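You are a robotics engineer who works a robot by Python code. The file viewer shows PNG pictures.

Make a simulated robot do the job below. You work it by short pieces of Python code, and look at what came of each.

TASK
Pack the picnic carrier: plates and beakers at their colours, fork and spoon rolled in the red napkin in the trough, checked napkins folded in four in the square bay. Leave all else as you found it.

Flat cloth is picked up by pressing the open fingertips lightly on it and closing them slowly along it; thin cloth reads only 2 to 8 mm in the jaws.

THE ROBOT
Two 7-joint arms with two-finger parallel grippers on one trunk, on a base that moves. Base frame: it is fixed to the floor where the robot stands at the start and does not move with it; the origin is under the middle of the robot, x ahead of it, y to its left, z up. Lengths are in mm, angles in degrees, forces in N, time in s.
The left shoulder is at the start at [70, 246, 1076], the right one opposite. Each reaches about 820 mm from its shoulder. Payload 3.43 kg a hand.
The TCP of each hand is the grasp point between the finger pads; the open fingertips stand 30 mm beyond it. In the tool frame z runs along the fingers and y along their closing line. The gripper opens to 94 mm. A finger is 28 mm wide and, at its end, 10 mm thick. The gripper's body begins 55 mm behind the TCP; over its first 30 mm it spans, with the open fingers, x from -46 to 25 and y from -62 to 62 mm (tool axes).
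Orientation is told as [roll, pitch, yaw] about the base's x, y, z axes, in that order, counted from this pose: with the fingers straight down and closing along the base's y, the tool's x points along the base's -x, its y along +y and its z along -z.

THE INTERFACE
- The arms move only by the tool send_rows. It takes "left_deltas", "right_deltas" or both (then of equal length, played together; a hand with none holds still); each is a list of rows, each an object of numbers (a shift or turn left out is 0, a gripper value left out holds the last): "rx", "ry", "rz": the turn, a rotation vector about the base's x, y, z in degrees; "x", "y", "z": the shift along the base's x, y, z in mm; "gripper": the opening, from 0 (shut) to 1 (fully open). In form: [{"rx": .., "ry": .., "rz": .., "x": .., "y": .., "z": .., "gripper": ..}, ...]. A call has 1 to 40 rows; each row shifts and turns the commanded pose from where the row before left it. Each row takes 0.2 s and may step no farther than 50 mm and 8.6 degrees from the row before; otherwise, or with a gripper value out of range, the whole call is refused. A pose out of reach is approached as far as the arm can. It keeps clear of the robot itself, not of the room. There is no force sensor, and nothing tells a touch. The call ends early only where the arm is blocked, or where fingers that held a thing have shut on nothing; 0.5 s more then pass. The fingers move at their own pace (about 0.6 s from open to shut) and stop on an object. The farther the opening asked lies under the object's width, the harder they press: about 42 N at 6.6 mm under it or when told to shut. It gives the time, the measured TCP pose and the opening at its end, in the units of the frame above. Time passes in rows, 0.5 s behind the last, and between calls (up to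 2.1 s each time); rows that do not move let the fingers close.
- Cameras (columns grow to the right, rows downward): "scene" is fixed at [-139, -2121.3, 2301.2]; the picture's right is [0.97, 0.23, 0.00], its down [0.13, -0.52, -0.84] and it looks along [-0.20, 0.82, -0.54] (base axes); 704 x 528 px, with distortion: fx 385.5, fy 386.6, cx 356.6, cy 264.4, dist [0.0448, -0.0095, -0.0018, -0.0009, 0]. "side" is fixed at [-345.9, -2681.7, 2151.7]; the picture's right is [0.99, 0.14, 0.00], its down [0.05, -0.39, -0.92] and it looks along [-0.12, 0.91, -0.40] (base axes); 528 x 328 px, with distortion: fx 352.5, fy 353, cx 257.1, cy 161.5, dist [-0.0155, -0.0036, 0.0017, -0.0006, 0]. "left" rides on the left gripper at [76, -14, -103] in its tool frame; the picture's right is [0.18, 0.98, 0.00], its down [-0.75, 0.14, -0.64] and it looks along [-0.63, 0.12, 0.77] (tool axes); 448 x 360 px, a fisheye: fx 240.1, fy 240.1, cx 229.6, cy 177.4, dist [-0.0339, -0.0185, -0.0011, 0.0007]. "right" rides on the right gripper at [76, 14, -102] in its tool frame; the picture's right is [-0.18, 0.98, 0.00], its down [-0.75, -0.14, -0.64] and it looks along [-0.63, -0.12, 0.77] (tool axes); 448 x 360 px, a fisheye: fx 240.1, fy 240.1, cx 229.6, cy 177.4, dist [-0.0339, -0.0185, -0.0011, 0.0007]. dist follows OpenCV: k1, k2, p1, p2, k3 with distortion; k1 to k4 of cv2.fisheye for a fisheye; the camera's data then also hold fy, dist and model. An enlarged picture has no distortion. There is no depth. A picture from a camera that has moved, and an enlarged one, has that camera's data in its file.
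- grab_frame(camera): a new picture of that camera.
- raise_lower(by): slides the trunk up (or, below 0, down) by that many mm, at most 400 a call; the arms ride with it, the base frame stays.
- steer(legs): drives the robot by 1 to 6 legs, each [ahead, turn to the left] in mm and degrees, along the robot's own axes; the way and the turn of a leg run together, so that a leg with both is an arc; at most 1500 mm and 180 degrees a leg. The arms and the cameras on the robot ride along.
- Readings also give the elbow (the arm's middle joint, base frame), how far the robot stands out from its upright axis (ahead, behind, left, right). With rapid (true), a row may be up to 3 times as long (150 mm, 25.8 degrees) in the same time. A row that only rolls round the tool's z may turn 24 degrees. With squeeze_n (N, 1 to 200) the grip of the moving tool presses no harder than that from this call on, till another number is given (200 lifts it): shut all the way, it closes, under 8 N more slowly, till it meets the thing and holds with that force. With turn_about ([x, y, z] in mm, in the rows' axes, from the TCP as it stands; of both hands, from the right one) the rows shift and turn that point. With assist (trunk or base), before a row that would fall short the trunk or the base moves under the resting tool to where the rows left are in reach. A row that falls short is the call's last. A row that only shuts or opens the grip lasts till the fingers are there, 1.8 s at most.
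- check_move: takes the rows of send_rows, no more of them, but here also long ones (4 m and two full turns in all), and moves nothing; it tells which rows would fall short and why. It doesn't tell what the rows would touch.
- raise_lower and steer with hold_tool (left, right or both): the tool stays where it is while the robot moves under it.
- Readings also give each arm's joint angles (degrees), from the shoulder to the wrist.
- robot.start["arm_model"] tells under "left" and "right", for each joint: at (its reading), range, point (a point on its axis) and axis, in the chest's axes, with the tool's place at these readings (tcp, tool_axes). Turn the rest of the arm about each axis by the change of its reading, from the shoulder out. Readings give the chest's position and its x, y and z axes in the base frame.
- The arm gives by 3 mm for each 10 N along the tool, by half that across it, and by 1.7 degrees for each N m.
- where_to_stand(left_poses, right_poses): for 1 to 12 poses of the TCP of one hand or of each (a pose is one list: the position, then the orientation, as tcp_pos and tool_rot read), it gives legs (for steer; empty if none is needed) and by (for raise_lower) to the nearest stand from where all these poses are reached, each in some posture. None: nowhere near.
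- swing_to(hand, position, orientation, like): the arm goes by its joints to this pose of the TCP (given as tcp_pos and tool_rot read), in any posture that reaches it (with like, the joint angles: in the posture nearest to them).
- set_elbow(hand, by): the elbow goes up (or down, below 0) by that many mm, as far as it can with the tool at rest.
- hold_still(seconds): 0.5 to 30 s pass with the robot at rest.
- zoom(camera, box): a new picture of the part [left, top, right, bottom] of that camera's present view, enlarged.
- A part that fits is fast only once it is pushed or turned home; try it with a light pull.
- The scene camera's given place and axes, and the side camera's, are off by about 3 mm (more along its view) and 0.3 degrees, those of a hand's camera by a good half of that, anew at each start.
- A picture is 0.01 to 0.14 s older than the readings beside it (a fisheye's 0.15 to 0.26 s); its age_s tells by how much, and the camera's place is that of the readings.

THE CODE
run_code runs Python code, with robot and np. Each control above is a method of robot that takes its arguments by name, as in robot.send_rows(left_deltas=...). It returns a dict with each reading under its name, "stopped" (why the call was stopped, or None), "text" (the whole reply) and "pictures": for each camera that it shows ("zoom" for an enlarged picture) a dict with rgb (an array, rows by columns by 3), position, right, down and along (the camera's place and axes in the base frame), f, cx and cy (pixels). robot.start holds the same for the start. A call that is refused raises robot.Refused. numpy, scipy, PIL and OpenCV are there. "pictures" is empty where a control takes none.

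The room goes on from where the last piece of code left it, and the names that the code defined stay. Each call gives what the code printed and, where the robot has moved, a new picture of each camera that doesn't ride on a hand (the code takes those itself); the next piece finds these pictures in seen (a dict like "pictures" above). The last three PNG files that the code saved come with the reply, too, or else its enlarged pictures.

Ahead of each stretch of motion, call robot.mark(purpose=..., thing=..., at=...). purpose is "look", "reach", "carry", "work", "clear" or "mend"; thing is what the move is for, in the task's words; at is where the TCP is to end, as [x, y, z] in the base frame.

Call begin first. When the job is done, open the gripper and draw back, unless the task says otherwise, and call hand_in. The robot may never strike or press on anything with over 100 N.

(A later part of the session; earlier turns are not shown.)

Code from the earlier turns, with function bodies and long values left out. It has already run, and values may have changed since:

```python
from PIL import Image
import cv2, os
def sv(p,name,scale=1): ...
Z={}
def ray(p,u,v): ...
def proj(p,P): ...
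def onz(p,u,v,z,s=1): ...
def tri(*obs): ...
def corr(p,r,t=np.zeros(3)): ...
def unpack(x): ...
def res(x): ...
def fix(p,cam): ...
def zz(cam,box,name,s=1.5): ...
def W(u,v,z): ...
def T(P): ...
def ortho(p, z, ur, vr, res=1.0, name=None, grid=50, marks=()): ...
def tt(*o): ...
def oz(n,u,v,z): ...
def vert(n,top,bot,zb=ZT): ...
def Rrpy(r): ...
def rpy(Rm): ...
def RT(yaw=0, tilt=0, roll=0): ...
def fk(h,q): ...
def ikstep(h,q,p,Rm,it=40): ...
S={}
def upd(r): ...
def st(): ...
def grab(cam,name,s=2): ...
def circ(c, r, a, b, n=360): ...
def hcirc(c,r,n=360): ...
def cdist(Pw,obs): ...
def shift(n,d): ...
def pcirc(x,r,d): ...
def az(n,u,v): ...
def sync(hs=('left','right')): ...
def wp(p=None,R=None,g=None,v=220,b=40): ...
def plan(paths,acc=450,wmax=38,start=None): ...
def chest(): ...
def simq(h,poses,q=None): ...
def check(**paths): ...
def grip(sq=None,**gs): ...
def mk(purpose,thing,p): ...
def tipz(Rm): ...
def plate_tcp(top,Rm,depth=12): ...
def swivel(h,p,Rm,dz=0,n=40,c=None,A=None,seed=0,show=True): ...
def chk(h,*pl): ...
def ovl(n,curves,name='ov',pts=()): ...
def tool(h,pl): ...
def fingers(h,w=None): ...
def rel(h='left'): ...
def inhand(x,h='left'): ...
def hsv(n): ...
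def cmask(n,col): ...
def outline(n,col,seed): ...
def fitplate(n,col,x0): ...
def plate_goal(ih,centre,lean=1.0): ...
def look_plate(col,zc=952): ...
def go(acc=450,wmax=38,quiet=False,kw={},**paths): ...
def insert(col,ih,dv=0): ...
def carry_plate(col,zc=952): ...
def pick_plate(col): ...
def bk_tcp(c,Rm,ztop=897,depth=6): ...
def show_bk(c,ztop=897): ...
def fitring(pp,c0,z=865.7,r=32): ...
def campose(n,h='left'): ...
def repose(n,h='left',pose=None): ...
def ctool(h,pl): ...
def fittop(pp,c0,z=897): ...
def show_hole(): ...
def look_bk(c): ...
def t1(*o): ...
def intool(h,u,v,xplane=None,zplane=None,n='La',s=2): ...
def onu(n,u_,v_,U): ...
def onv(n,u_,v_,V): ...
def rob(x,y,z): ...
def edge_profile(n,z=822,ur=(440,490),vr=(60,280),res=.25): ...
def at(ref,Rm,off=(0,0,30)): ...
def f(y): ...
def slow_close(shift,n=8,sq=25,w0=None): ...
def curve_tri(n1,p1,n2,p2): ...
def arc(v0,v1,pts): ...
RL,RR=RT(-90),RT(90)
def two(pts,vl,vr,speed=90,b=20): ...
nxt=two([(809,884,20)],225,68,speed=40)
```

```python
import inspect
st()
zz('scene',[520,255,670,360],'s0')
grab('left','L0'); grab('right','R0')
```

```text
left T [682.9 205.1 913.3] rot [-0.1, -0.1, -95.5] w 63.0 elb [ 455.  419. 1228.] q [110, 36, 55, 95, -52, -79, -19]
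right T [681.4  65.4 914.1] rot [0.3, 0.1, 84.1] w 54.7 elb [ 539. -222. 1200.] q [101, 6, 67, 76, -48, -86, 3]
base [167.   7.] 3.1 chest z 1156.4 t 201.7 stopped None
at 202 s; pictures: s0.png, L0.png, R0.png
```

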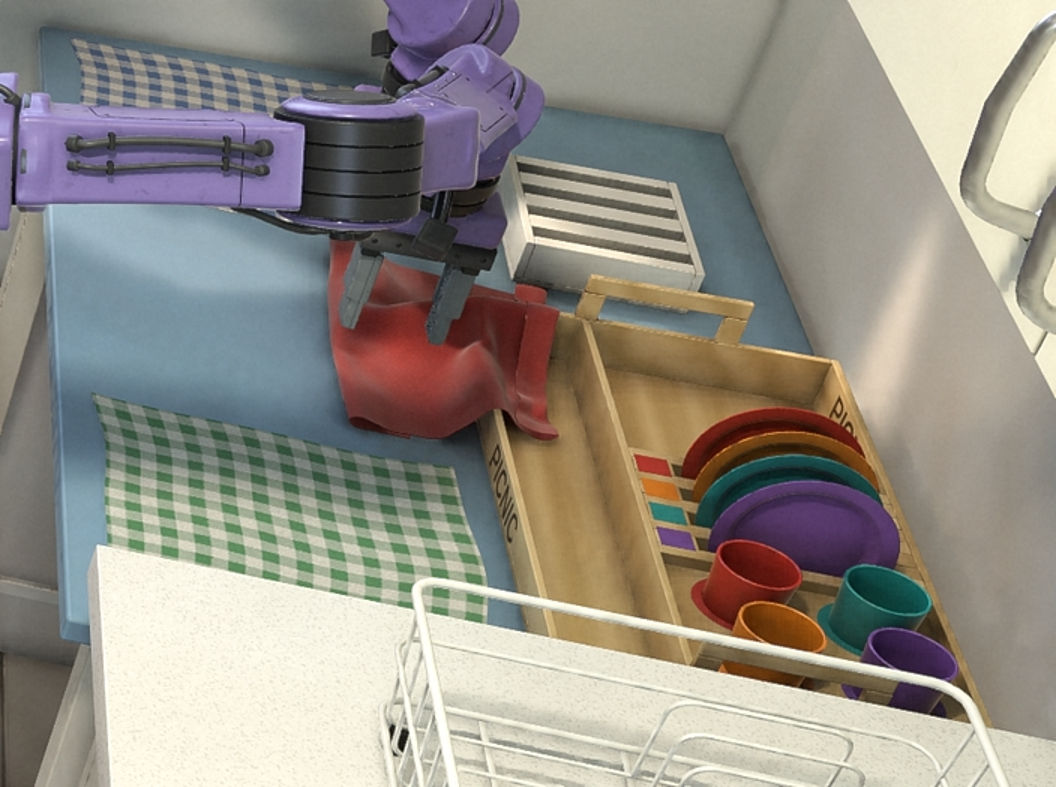

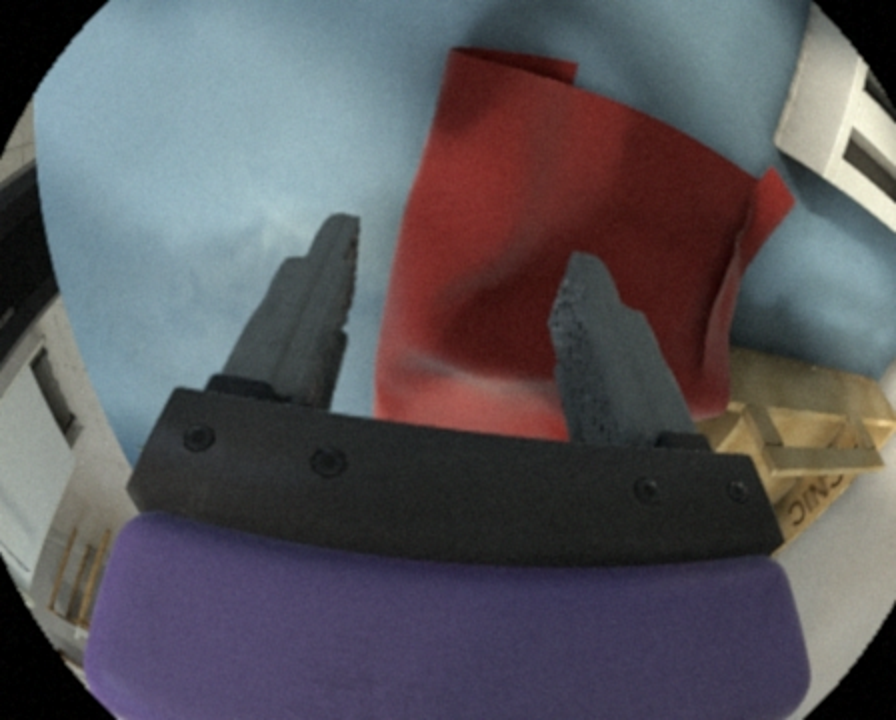

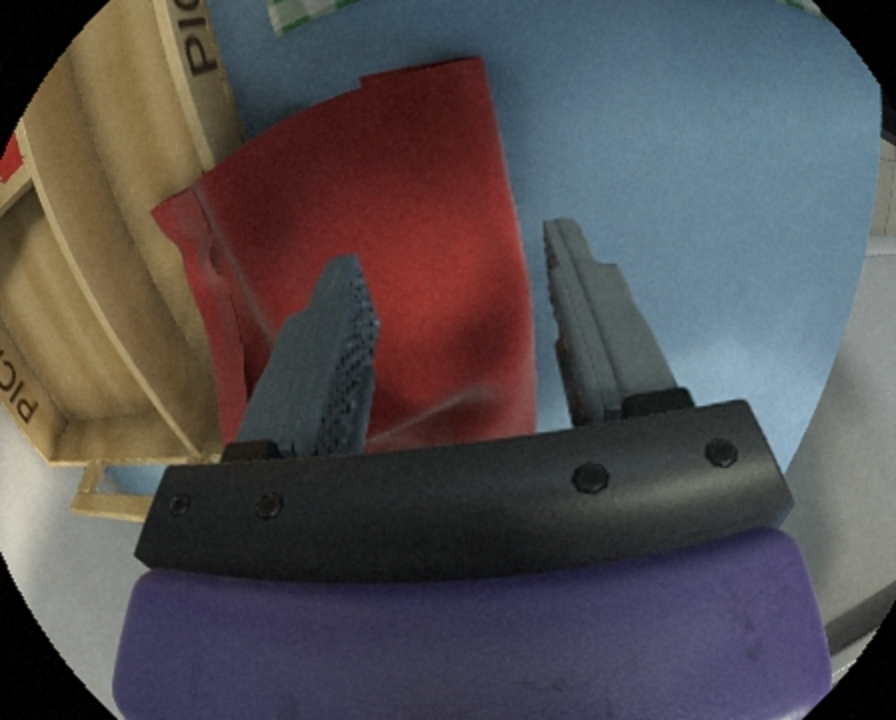

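```python
repose('L0','left',(np.array(S['left_tcp_pos']),Rrpy(S['left_tool_rot']))); repose('R0','right',(np.array(S['right_tcp_pos']),Rrpy(S['right_tool_rot'])))
a=ortho(Z['L0'],826,(600,830),(120,330),0.35,'oa',grid=20)
b=ortho(Z['R0'],826,(600,830),(-50,160),0.35,'ob',grid=20)
zz('side',[340,150,430,210],'sd')
print(rel('left'),rel('right'))
```

```text
[682. 205. 915.] [682.  66. 915.]
at 202 s; pictures: oa.png, ob.png, sd.png
```

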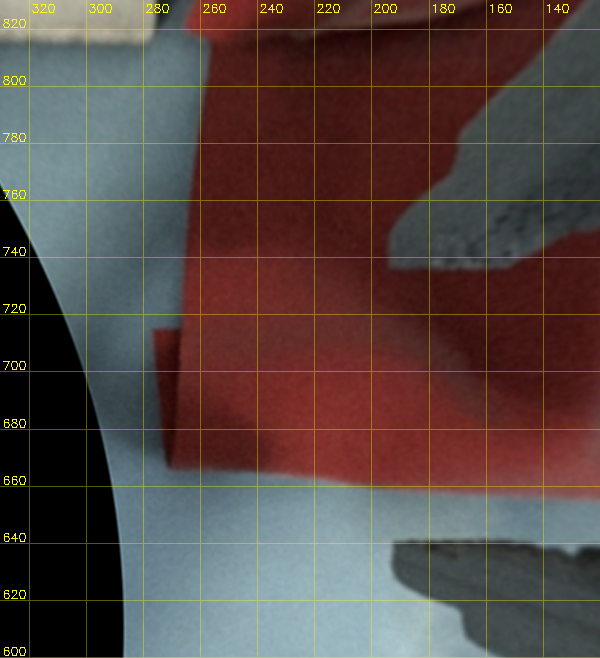

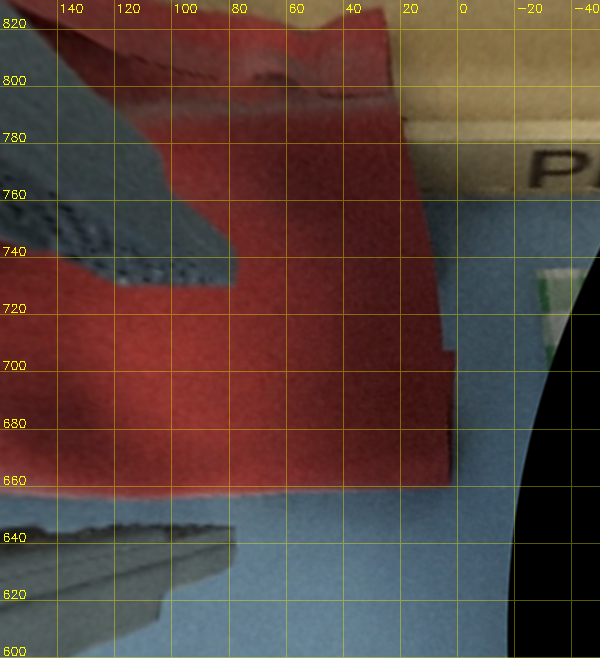

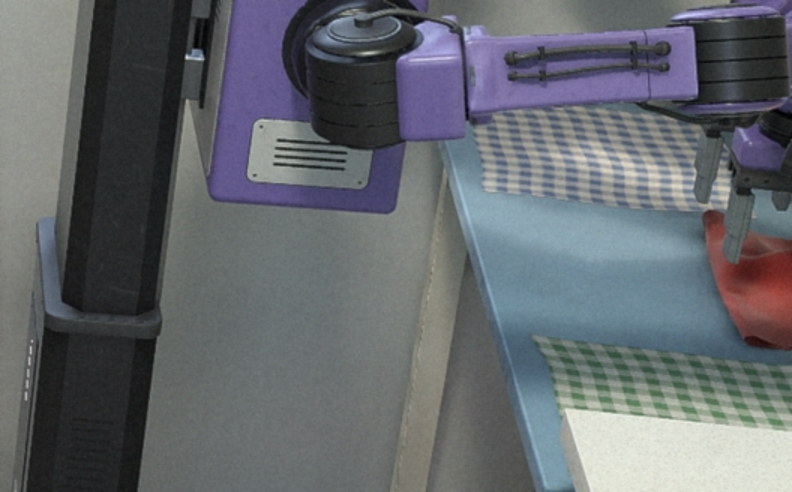

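```python
RL=RT(-90);RR=RT(90)
pl=[wp((682,255,892),RL,50,v=120,b=15),wp((683,262,870),RL,50,v=60,b=5),wp((683,262,850.8),RL,50,v=35)]
pr=[wp((679,83,892),RR,50,v=120,b=15),wp((678,85,870),RR,50,v=60,b=5),wp((678,85,850.8),RR,50,v=35)]
check(left=pl,right=pr)
```

```text
left rows 9 qmin [104.  36.  53.  93. -60. -79. -27.] qmax [110.  42.  55.  96. -52. -73. -20.] err 0.2 elbow v 423.0 445.0 z 1195.0
right rows 9 qmin [ 94.   1.  64.  70. -54. -85.   2.] qmax [101.   6.  67.  76. -49. -80.   3.] err 0.2 elbow v -220.0 -196.0 z 1162.0
every row is in reach
at 202 s; pictures: scene, side
```

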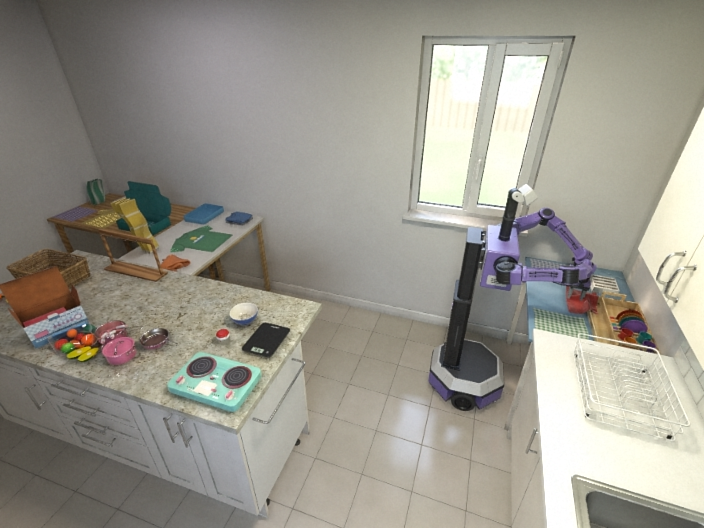

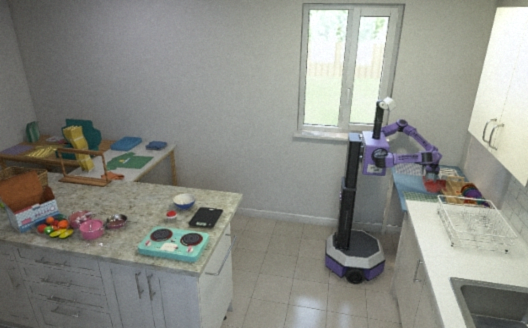

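```python
mk('reach','fork and spoon in the red napkin',(678,85,850.8))
go(left=pl,right=pr)
st()
zz('scene',[555,270,625,325],'s0')
grab('left','L0'); grab('right','R0')
```

```text
left at [683.7 261.8 851.6] err [ 0.7 -0.2  0.8] w 50.9 elb [ 445.  442. 1195.] q [104, 41, 53, 93, -60, -72, -27] cz 1157.1
right at [677.3  84.5 851.7] err [-0.7 -0.5  0.9] w 50.6 elb [ 539. -197. 1161.] q [93, 1, 65, 70, -55, -80, 2] cz 1157.1
left T [683.7 261.8 851.6] rot [0.1, -0.1, -95.5] w 50.9 elb [ 445.  442. 1195.] q [104, 41, 53, 93, -60, -72, -27]
right T [677.3  84.5 851.7] rot [0.1, 0.0, 84.1] w 50.6 elb [ 539. -197. 1161.] q [93, 1, 65, 70, -55, -80, 2]
base [167.   7.] 3.1 chest z 1157.1 t 204.1 stopped None
at 204 s; pictures: scene, side, s0.png, L0.png, R0.png
```

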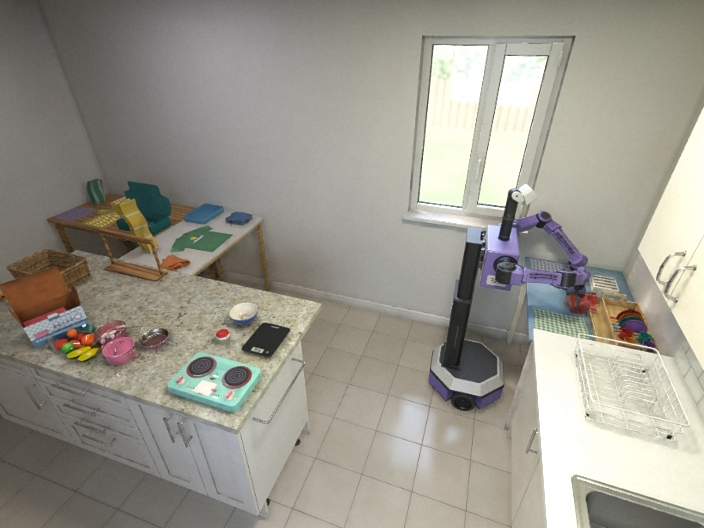

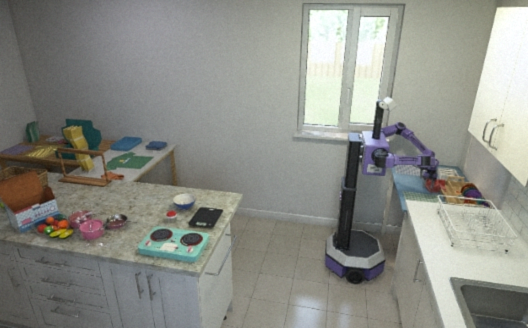

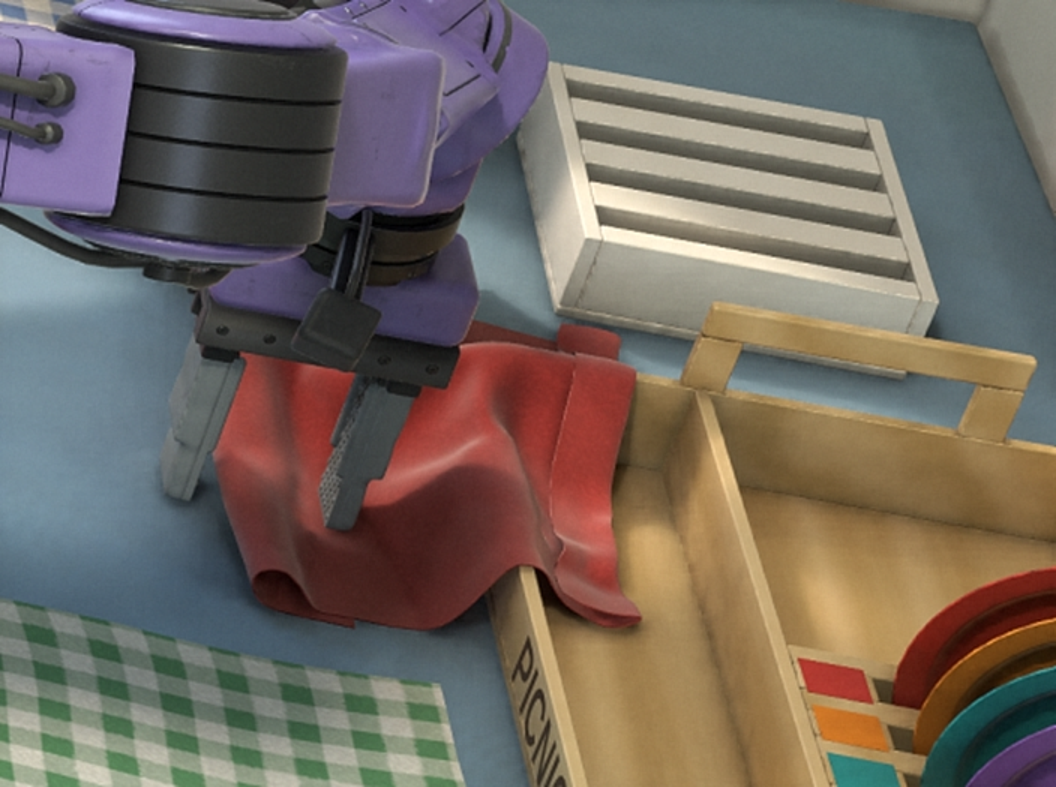

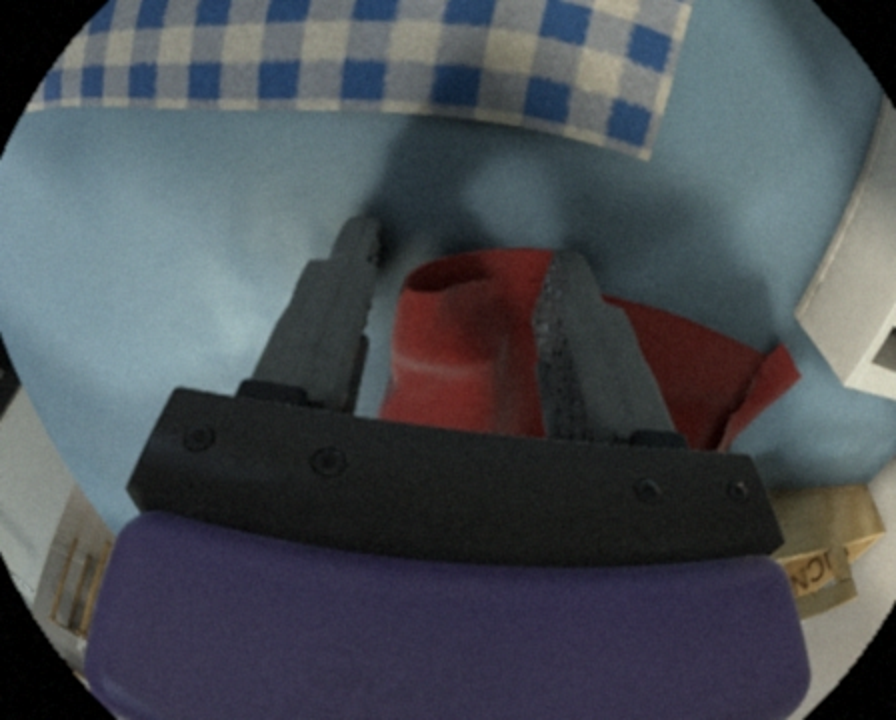

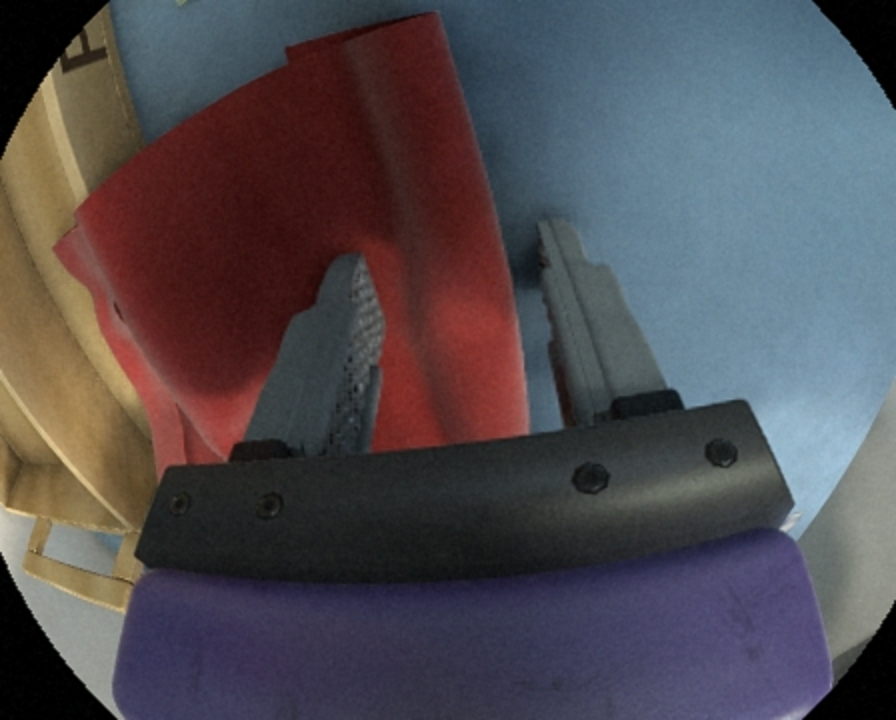

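```python
slow_close(dict(left=(-4,0,0),right=(2,0,0)),n=9,sq=18)
zz('scene',[555,270,625,325],'s0')
grab('left','L0'); grab('right','R0')
```

```text
left width 2.6 at [680.5 261.  851.6] None
right width 12.8 at [678.6  84.6 851.8] None
at 210 s; pictures: scene, side, s0.png, L0.png, R0.png
```

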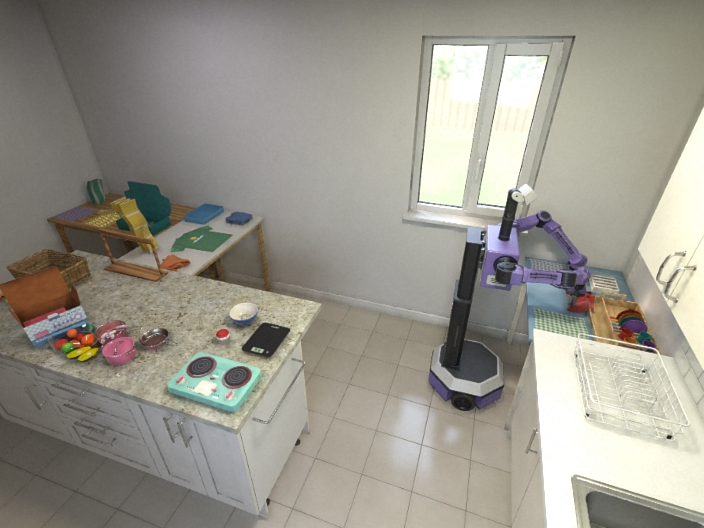

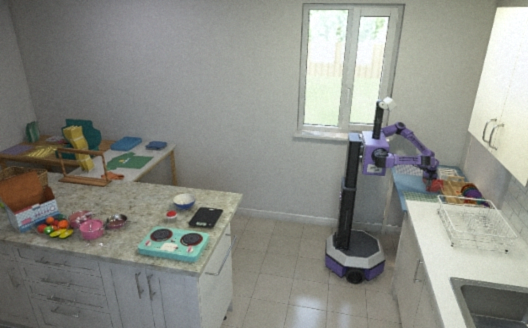

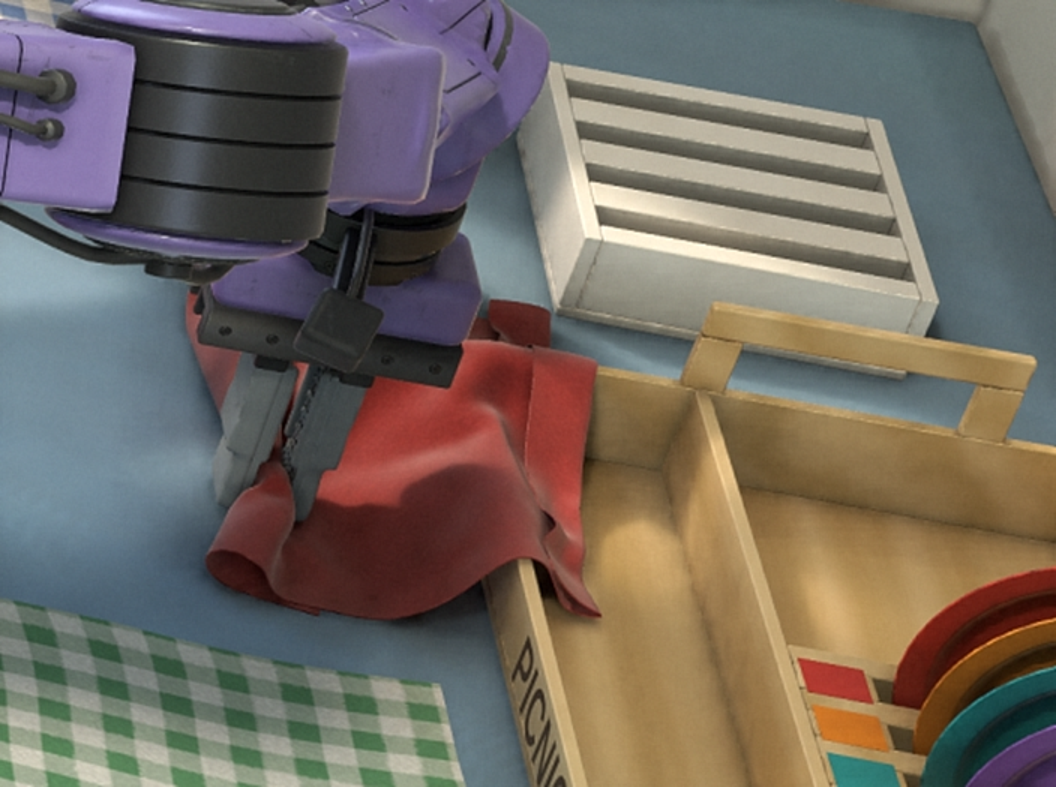

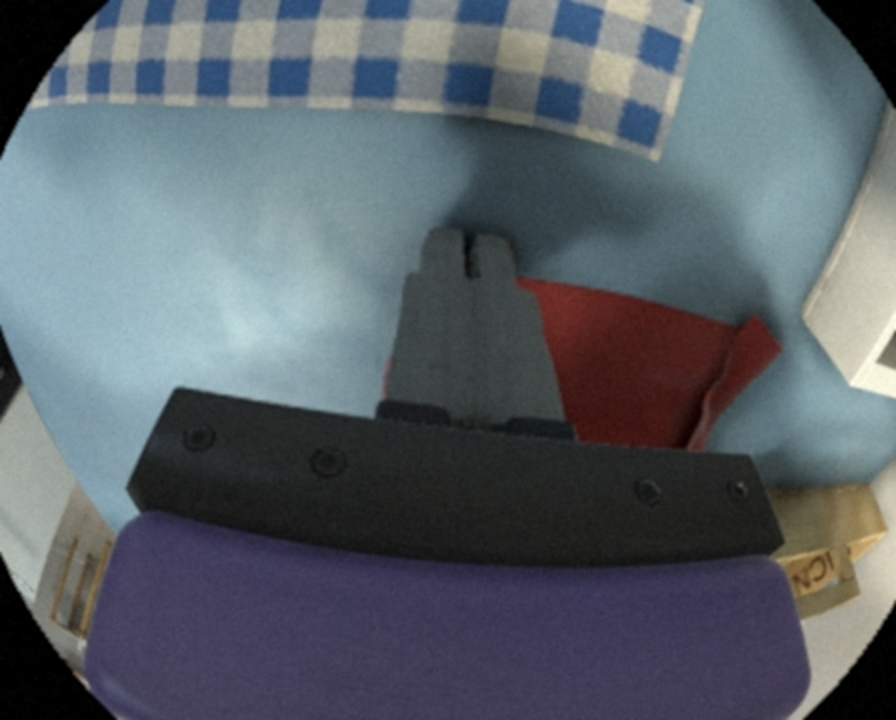

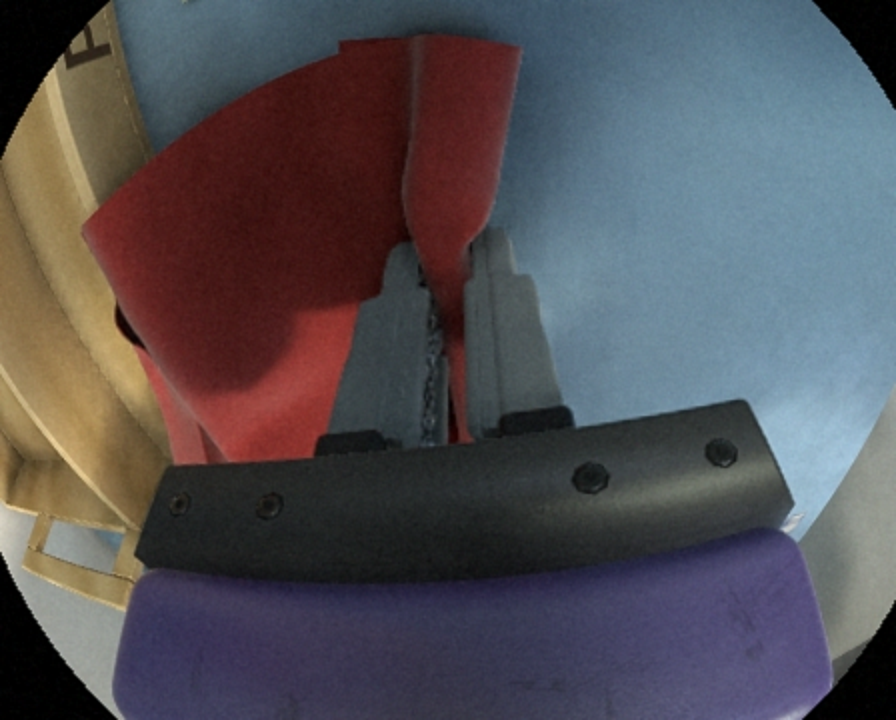

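```python
zz('left',[185,95,295,185],'lb',2)
zz('right',[150,0,290,150],'rb',2)
zz('side',[395,168,455,208],'sd')
```

```text
at 210 s; pictures: lb.png, rb.png, sd.png
```

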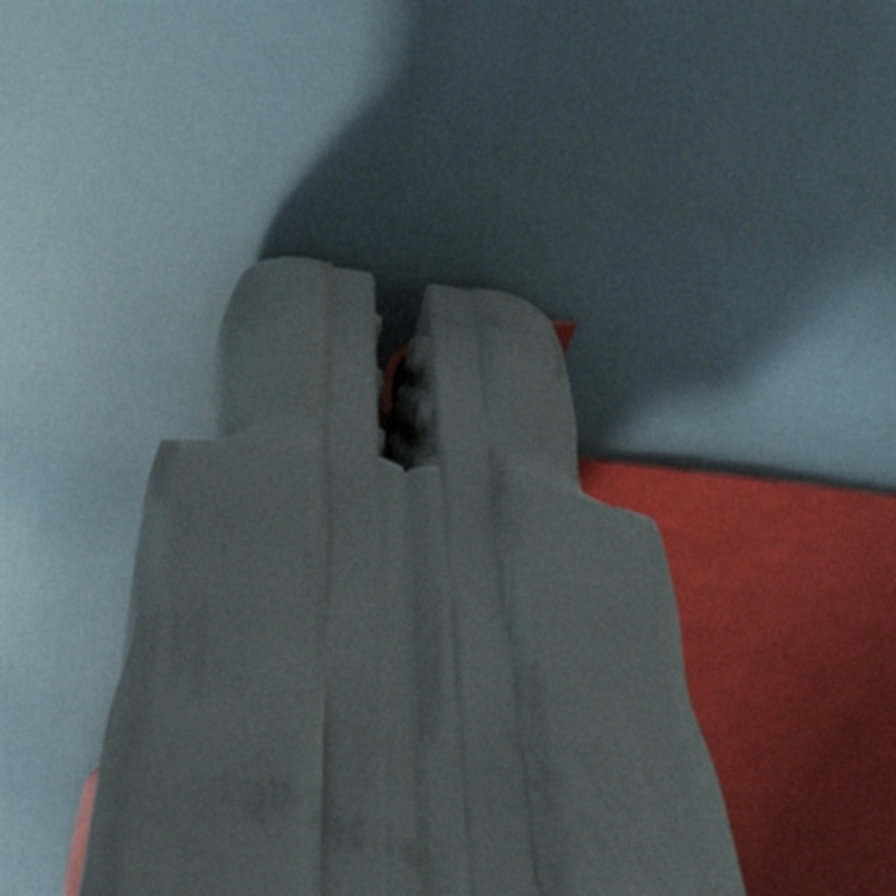

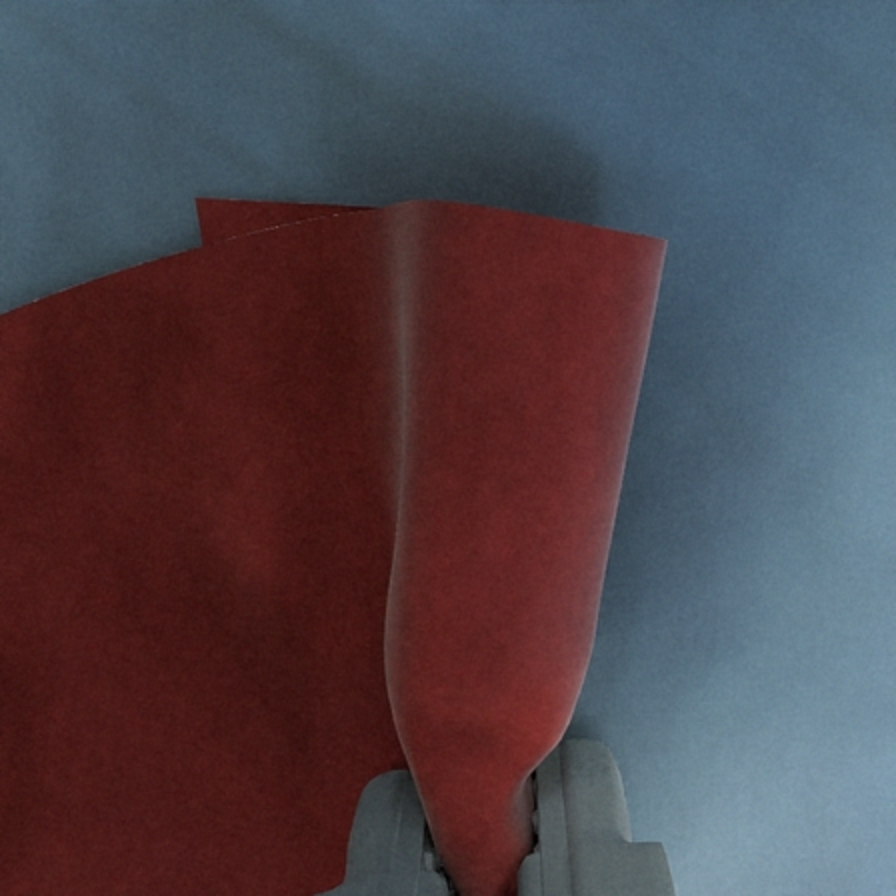

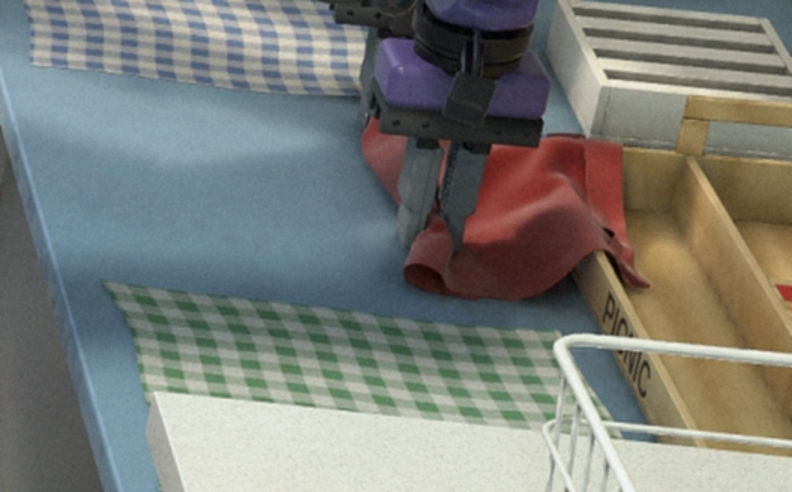

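```python
mk('work','roll fork and spoon in the red napkin',(668,85,882))
pl=[wp((678,262,868),RL,v=45,b=8),wp((667,262,882),RL,v=45)]
pr=[wp((679,85,868),RR,v=45,b=8),wp((668,85,882),RR,v=45)]
go(left=pl,right=pr)
zz('scene',[555,270,625,325],'s0')
zz('side',[395,168,455,208],'sd')
grab('right','R0'); grab('left','L0')
Image.fromarray(np.hstack([Z['L0']['rgb'],Z['R0']['rgb']])).resize((1344,540),Image.BICUBIC).save('both.png')
sv(Z['s0'],'s0.png',1.5); sv(Z['sd'],'sd.png',1.5); Image.open('both.png').save('both2.png')
```

```text
left at [668.3 261.6 880.3] err [ 1.3 -0.4 -1.7] w 2.6 elb [ 431.  453. 1210.] q [108, 44, 52, 99, -58, -76, -24] cz 1156.6
right at [667.1  84.9 881.4] err [-0.9 -0.1 -0.6] w 1.9 elb [ 539. -206. 1181.] q [97, 3, 66, 75, -53, -82, 5] cz 1156.6
at 212 s; pictures: scene, side, s0.png, sd.png, both2.png
```

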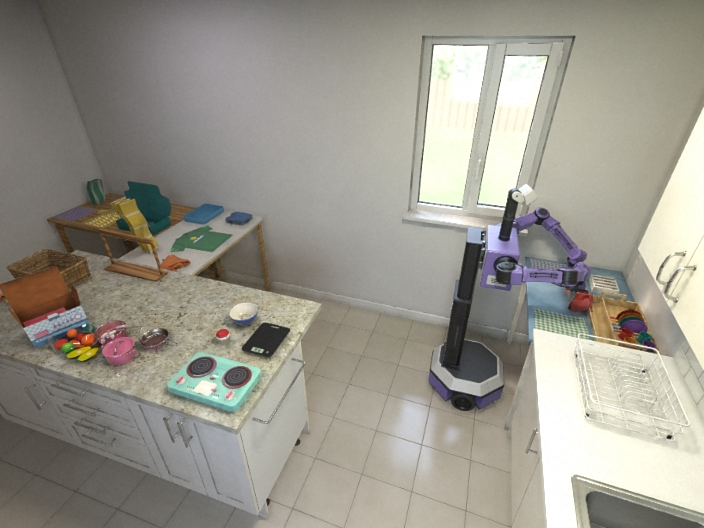

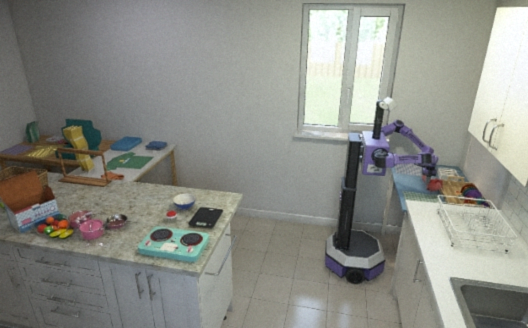

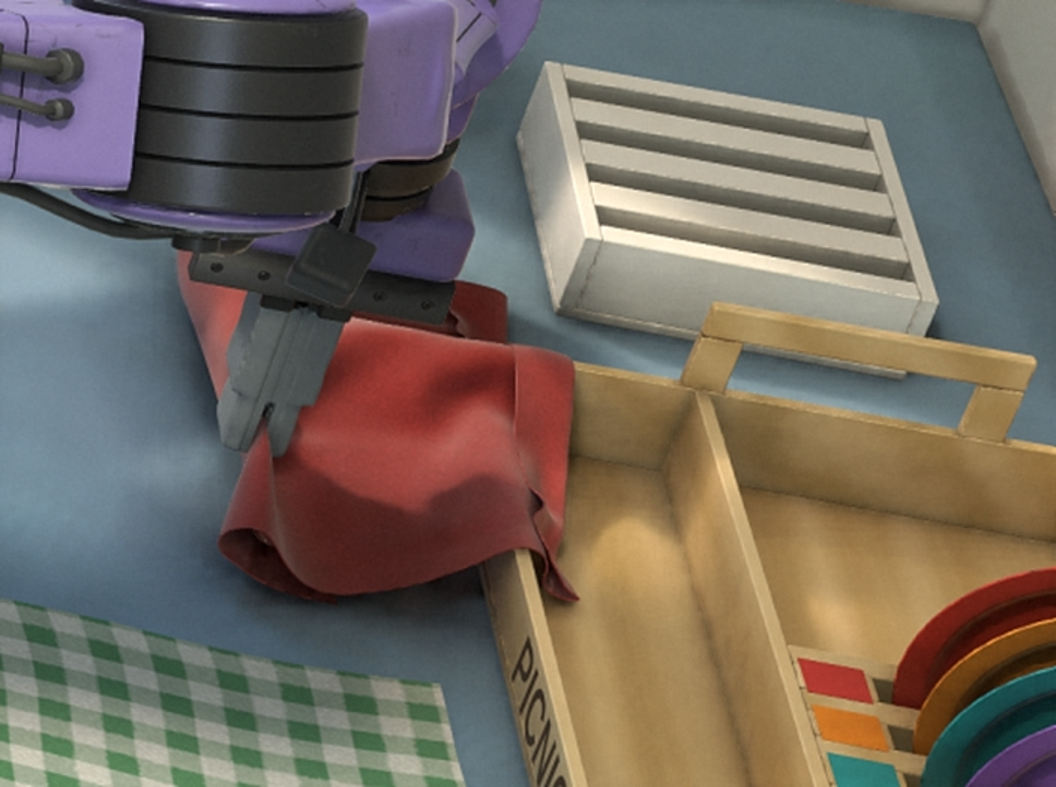

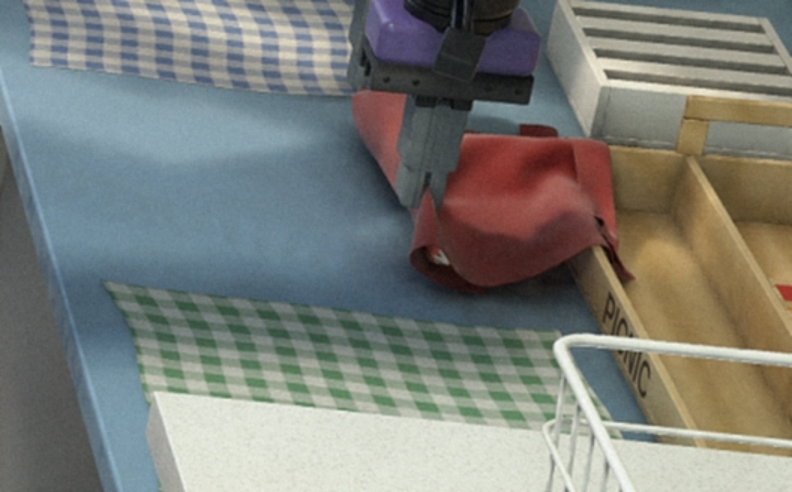

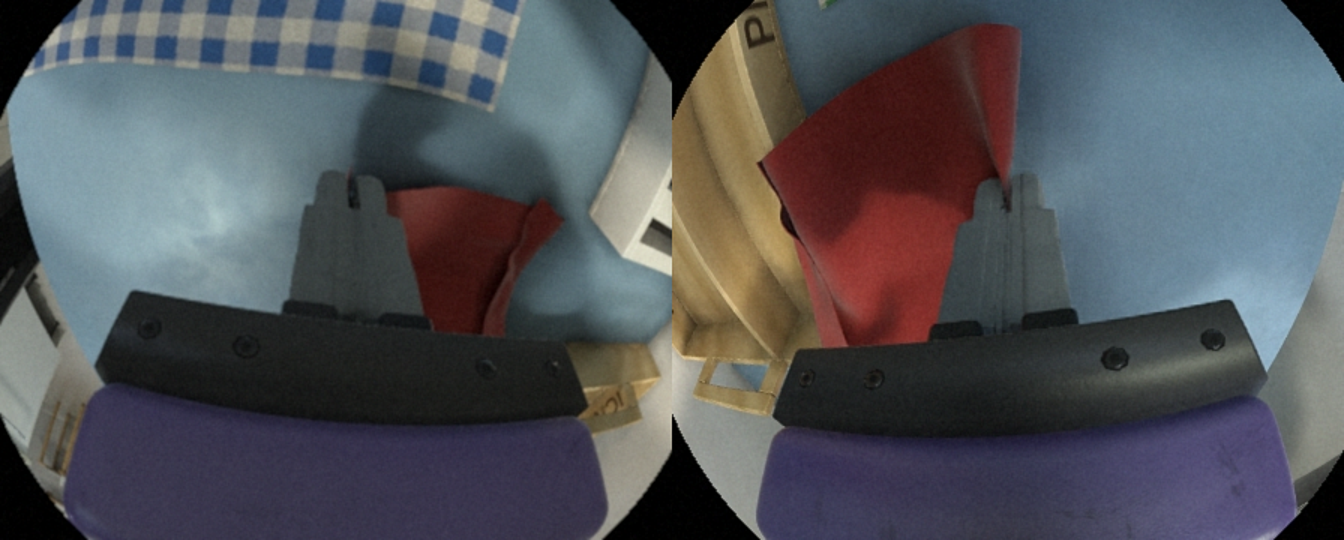

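```python
zz('side',[415,178,441,196],'sd')
zz('scene',[562,292,590,316],'s0')
zz('left',[185,95,295,185],'lb',2)
```

```text
at 212 s; pictures: sd.png, s0.png, lb.png
```

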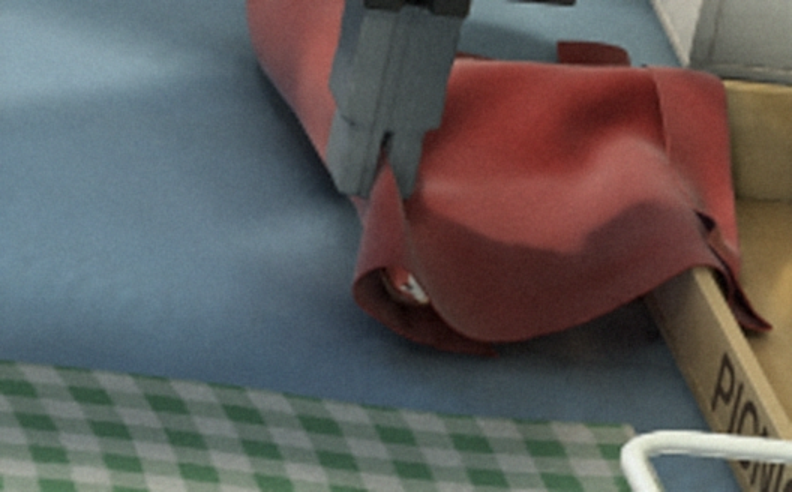

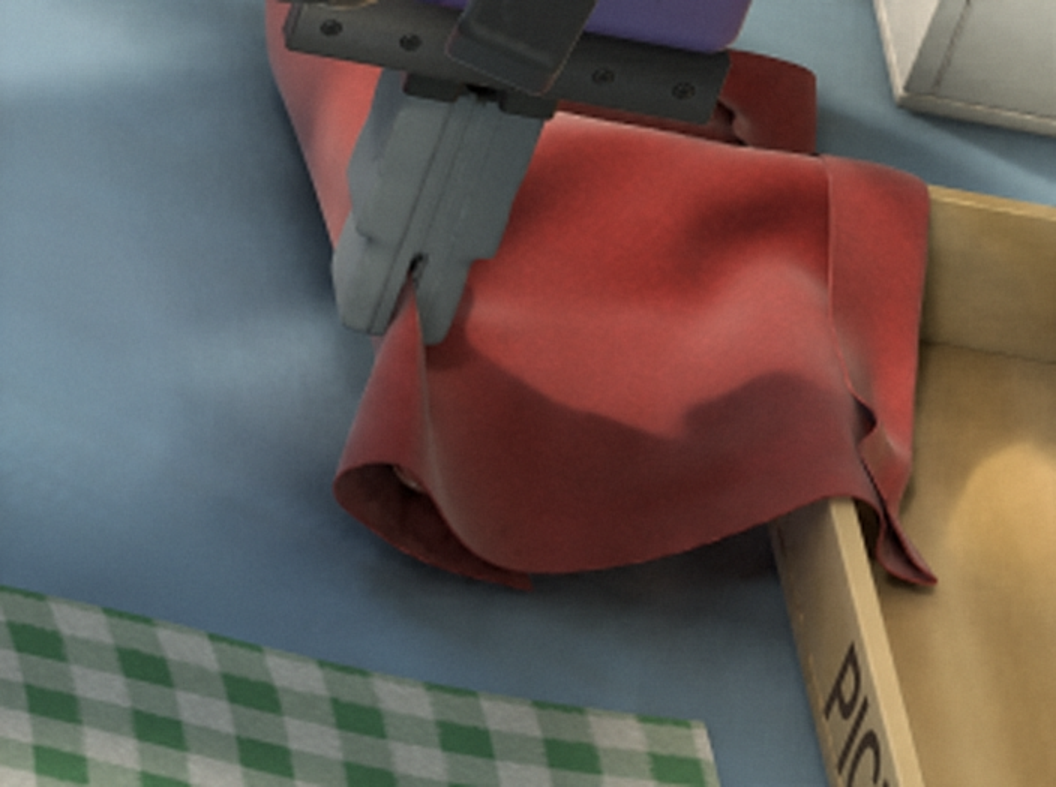

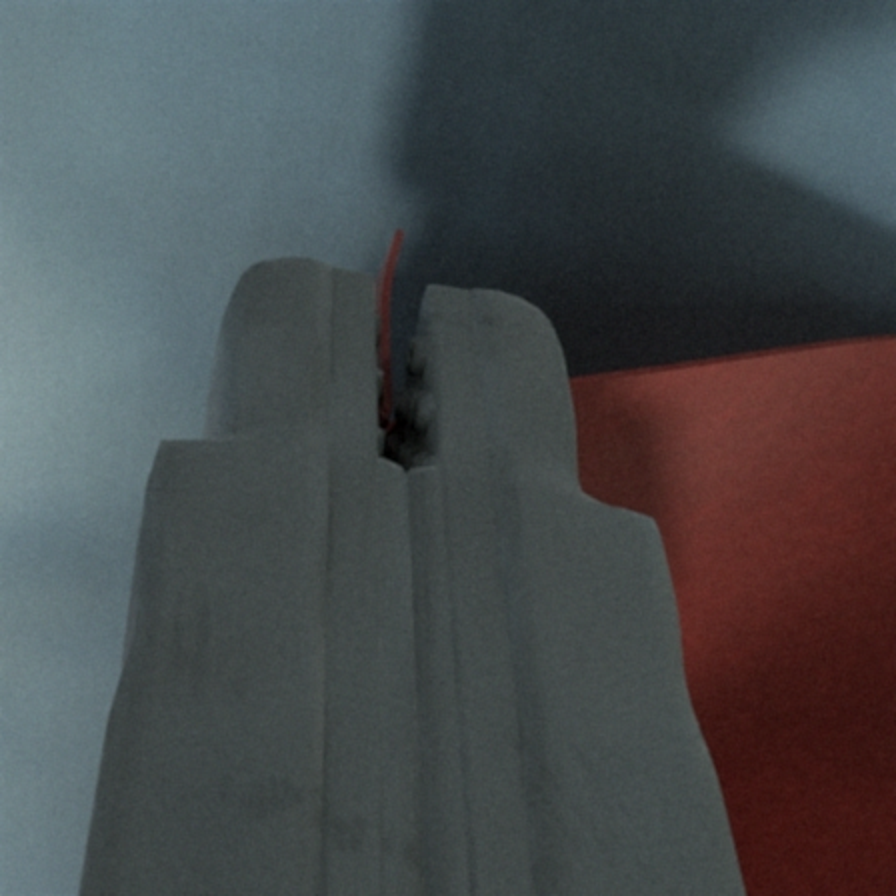

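```python
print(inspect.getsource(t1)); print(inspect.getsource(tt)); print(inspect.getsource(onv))
for z in (821,824,828):
    print(z,'handle side',oz('sd',422,300,z),oz('sd',400,280,z),'scene',oz('s0',415,487,z),'corner',oz('s0',531,589,z),oz('sd',497,355,z))
print(T(onv(Z['s0'],531,589,2,1.5)),T(onv(Z['sd'],497,355,2,1.5)))
for px in [(335,490),(360,463),(395,463),(430,495),(400,545),(470,575)]:
    print(px,T(onv(Z['s0'],*px,4,1.5)).round(1))
```

```text
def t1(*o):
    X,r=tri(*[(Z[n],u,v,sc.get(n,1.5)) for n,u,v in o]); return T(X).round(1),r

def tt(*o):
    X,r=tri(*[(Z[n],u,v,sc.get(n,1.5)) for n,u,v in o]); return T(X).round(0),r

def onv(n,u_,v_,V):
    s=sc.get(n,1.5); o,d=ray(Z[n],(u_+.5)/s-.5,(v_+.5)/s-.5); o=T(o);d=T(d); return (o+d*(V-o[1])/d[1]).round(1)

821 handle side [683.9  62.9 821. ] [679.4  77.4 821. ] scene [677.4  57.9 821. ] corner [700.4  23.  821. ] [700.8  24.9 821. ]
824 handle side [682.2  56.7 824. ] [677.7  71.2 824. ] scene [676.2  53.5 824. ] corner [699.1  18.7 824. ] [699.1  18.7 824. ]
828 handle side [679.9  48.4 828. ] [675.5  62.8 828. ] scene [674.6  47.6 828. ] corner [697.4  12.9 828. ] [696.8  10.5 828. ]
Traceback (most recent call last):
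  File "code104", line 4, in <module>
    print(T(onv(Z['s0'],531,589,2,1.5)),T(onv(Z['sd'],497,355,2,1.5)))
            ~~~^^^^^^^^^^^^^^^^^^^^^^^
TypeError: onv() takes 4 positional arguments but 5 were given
at 212 s; pictures: none, as the robot has not moved
```

```python
zz('side',[408,168,434,186],'sd')
zz('scene',[556,282,584,303],'s0')
print(list(Z.keys()))
for px in [(335,490),(360,463),(395,463),(430,495),(400,545),(470,575)]:
    pass
print(S['text'][:1500] if 'text' in S else S.keys())
```

```text
['s1', 's2', 's3', 'z1', 'l1', 'r1', 'l2', 's4', 's5', 's6', 'L0', 'R0', 's7', 's8', 's9', 's10', 's11', 'r2', 'l3', 's12', 'L1', 'R1', 'l4', 'l5', 'r3', 'l6', 'l7', 'r4', 's13', 'L2', 'R2', 'l8', 'r5', 'l9', 'l10', 'l11', 'l9m', 's2m', 'La', 'la', 'lb', 'rb', 'sx', 'lc', 'ld', 'sy', 's0', 'sd']
dict_keys(['stopped', 't', 'left_tcp_pos', 'left_tool_rot', 'left_gripper_width', 'left_joint angles', 'left_elbow', 'right_tcp_pos', 'right_tool_rot', 'right_gripper_width', 'right_joint angles', 'right_elbow', 'trunk travel left (down, up)', 'robot x, y, heading', 'stands out', 'chest position', 'chest axes', 'arm_model', "left joints allow a turn about the tool's z of", 'left hand out of reach, approached as far as the arm can', "right joints allow a turn about the tool's z of"])
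at 212 s; pictures: sd.png, s0.png
```

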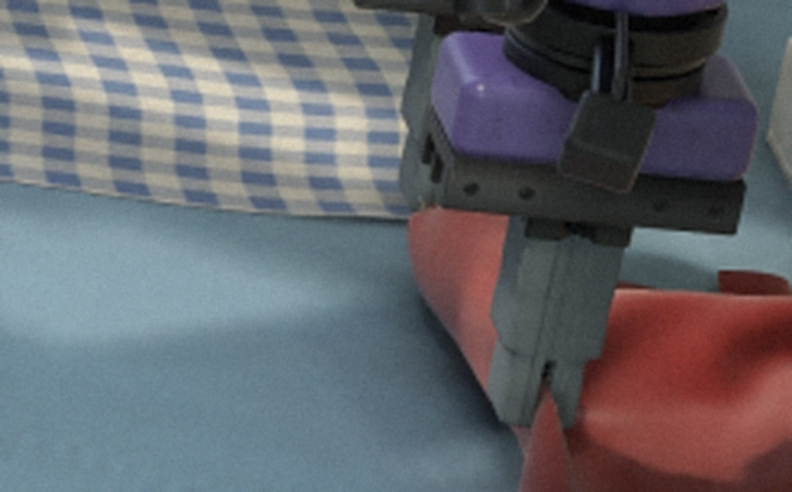

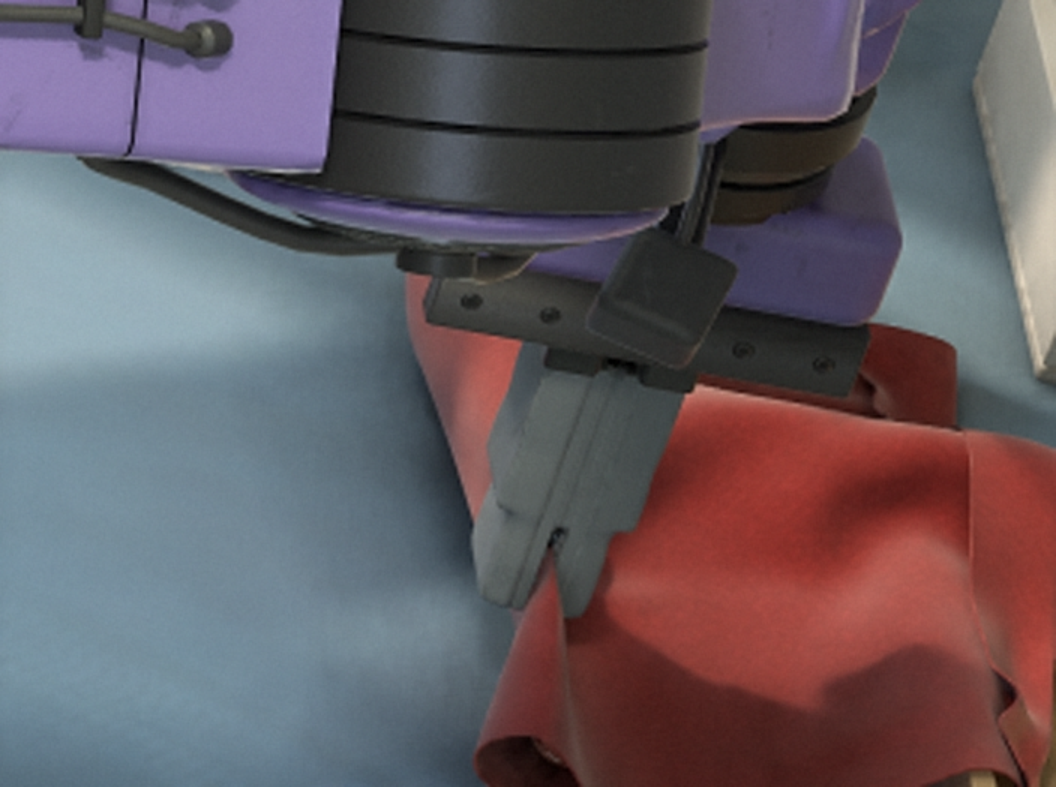

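```python
for px in [(408,235),(418,280),(445,330),(485,390)]:
    print(px,[list(oz('sd',*px,z)) for z in (824,835,848)])
for px in [(405,290),(415,350),(440,420),(472,520)]:
    print(px,[list(oz('s0',*px,z)) for z in (824,835,848)])
for n in ['sx','sy','la','lc','ld','La','L2','R2','l11','l10','r5']:
    print(n,Z[n]['rgb'].shape,T(Z[n]['position']).round(),round(Z[n]['f']))
ims=[cv2.resize(Z[n]['rgb'],(448,360)) for n in ['sy','la','lc','ld','L2','l11','l10','r5','l9']]
Image.fromarray(np.vstack([np.hstack(ims[i:i+3]) for i in (0,3,6)])).save('old.png')
```

```text
(408, 235) [[np.float64(666.5), np.float64(298.3), np.float64(824.0)], [np.float64(660.4), np.float64(273.4), np.float64(835.0)], [np.float64(653.1), np.float64(244.0), np.float64(848.0)]]
(418, 280) [[np.float64(663.0), np.float64(257.6), np.float64(824.0)], [np.float64(656.8), np.float64(233.1), np.float64(835.0)], [np.float64(649.6), np.float64(204.1), np.float64(848.0)]]
(445, 330) [[np.float64(664.8), np.float64(214.9), np.float64(824.0)], [np.float64(658.7), np.float64(190.7), np.float64(835.0)], [np.float64(651.4), np.float64(162.1), np.float64(848.0)]]
(485, 390) [[np.float64(669.7), np.float64(165.6), np.float64(824.0)], [np.float64(663.5), np.float64(141.8), np.float64(835.0)], [np.float64(656.2), np.float64(113.7), np.float64(848.0)]]
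(405, 290) [[np.float64(659.2), np.float64(262.8), np.float64(824.0)], [np.float64(654.9), np.float64(245.0), np.float64(835.0)], [np.float64(649.8), np.float64(224.0), np.float64(848.0)]]
(415, 350) [[np.float64(659.2), np.float64(233.6), np.float64(824.0)], [np.float64(654.9), np.float64(216.0), np.float64(835.0)], [np.float64(649.8), np.float64(195.3), np.float64(848.0)]]
(440, 420) [[np.float64(662.6), np.float64(201.4), np.float64(824.0)], [np.float64(658.2), np.float64(184.1), np.float64(835.0)], [np.float64(653.0), np.float64(163.6), np.float64(848.0)]]
(472, 520) [[np.float64(666.3), np.float64(156.2), np.float64(824.0)], [np.float64(661.9), np.float64(139.3), np.float64(835.0)], [np.float64(656.7), np.float64(119.2), np.float64(848.0)]]
sx (525, 704, 3) [   75. -2123.  2302.] 3418
sy (525, 704, 3) [   75. -2123.  2302.] 3418
la (448, 448, 3) [ 811.  272. 1100.] 567
lc (448, 448, 3) [971. 373. 954.] 406
ld (448, 448, 3) [ 868. -159.  997.] 104
La (360, 448, 3) [ 668.  280. 1018.] 240
L2 (360, 448, 3) [ 872.   54. 1172.] 240
R2 (360, 448, 3) [ 667.  -10. 1017.] 240
l11 (448, 448, 3) [ 872.   54. 1172.] 488
l10 (448, 448, 3) [ 872.   54. 1172.] 592
r5 (448, 448, 3) [ 552. -183. 1195.] 185
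at 212 s; pictures: old.png
```

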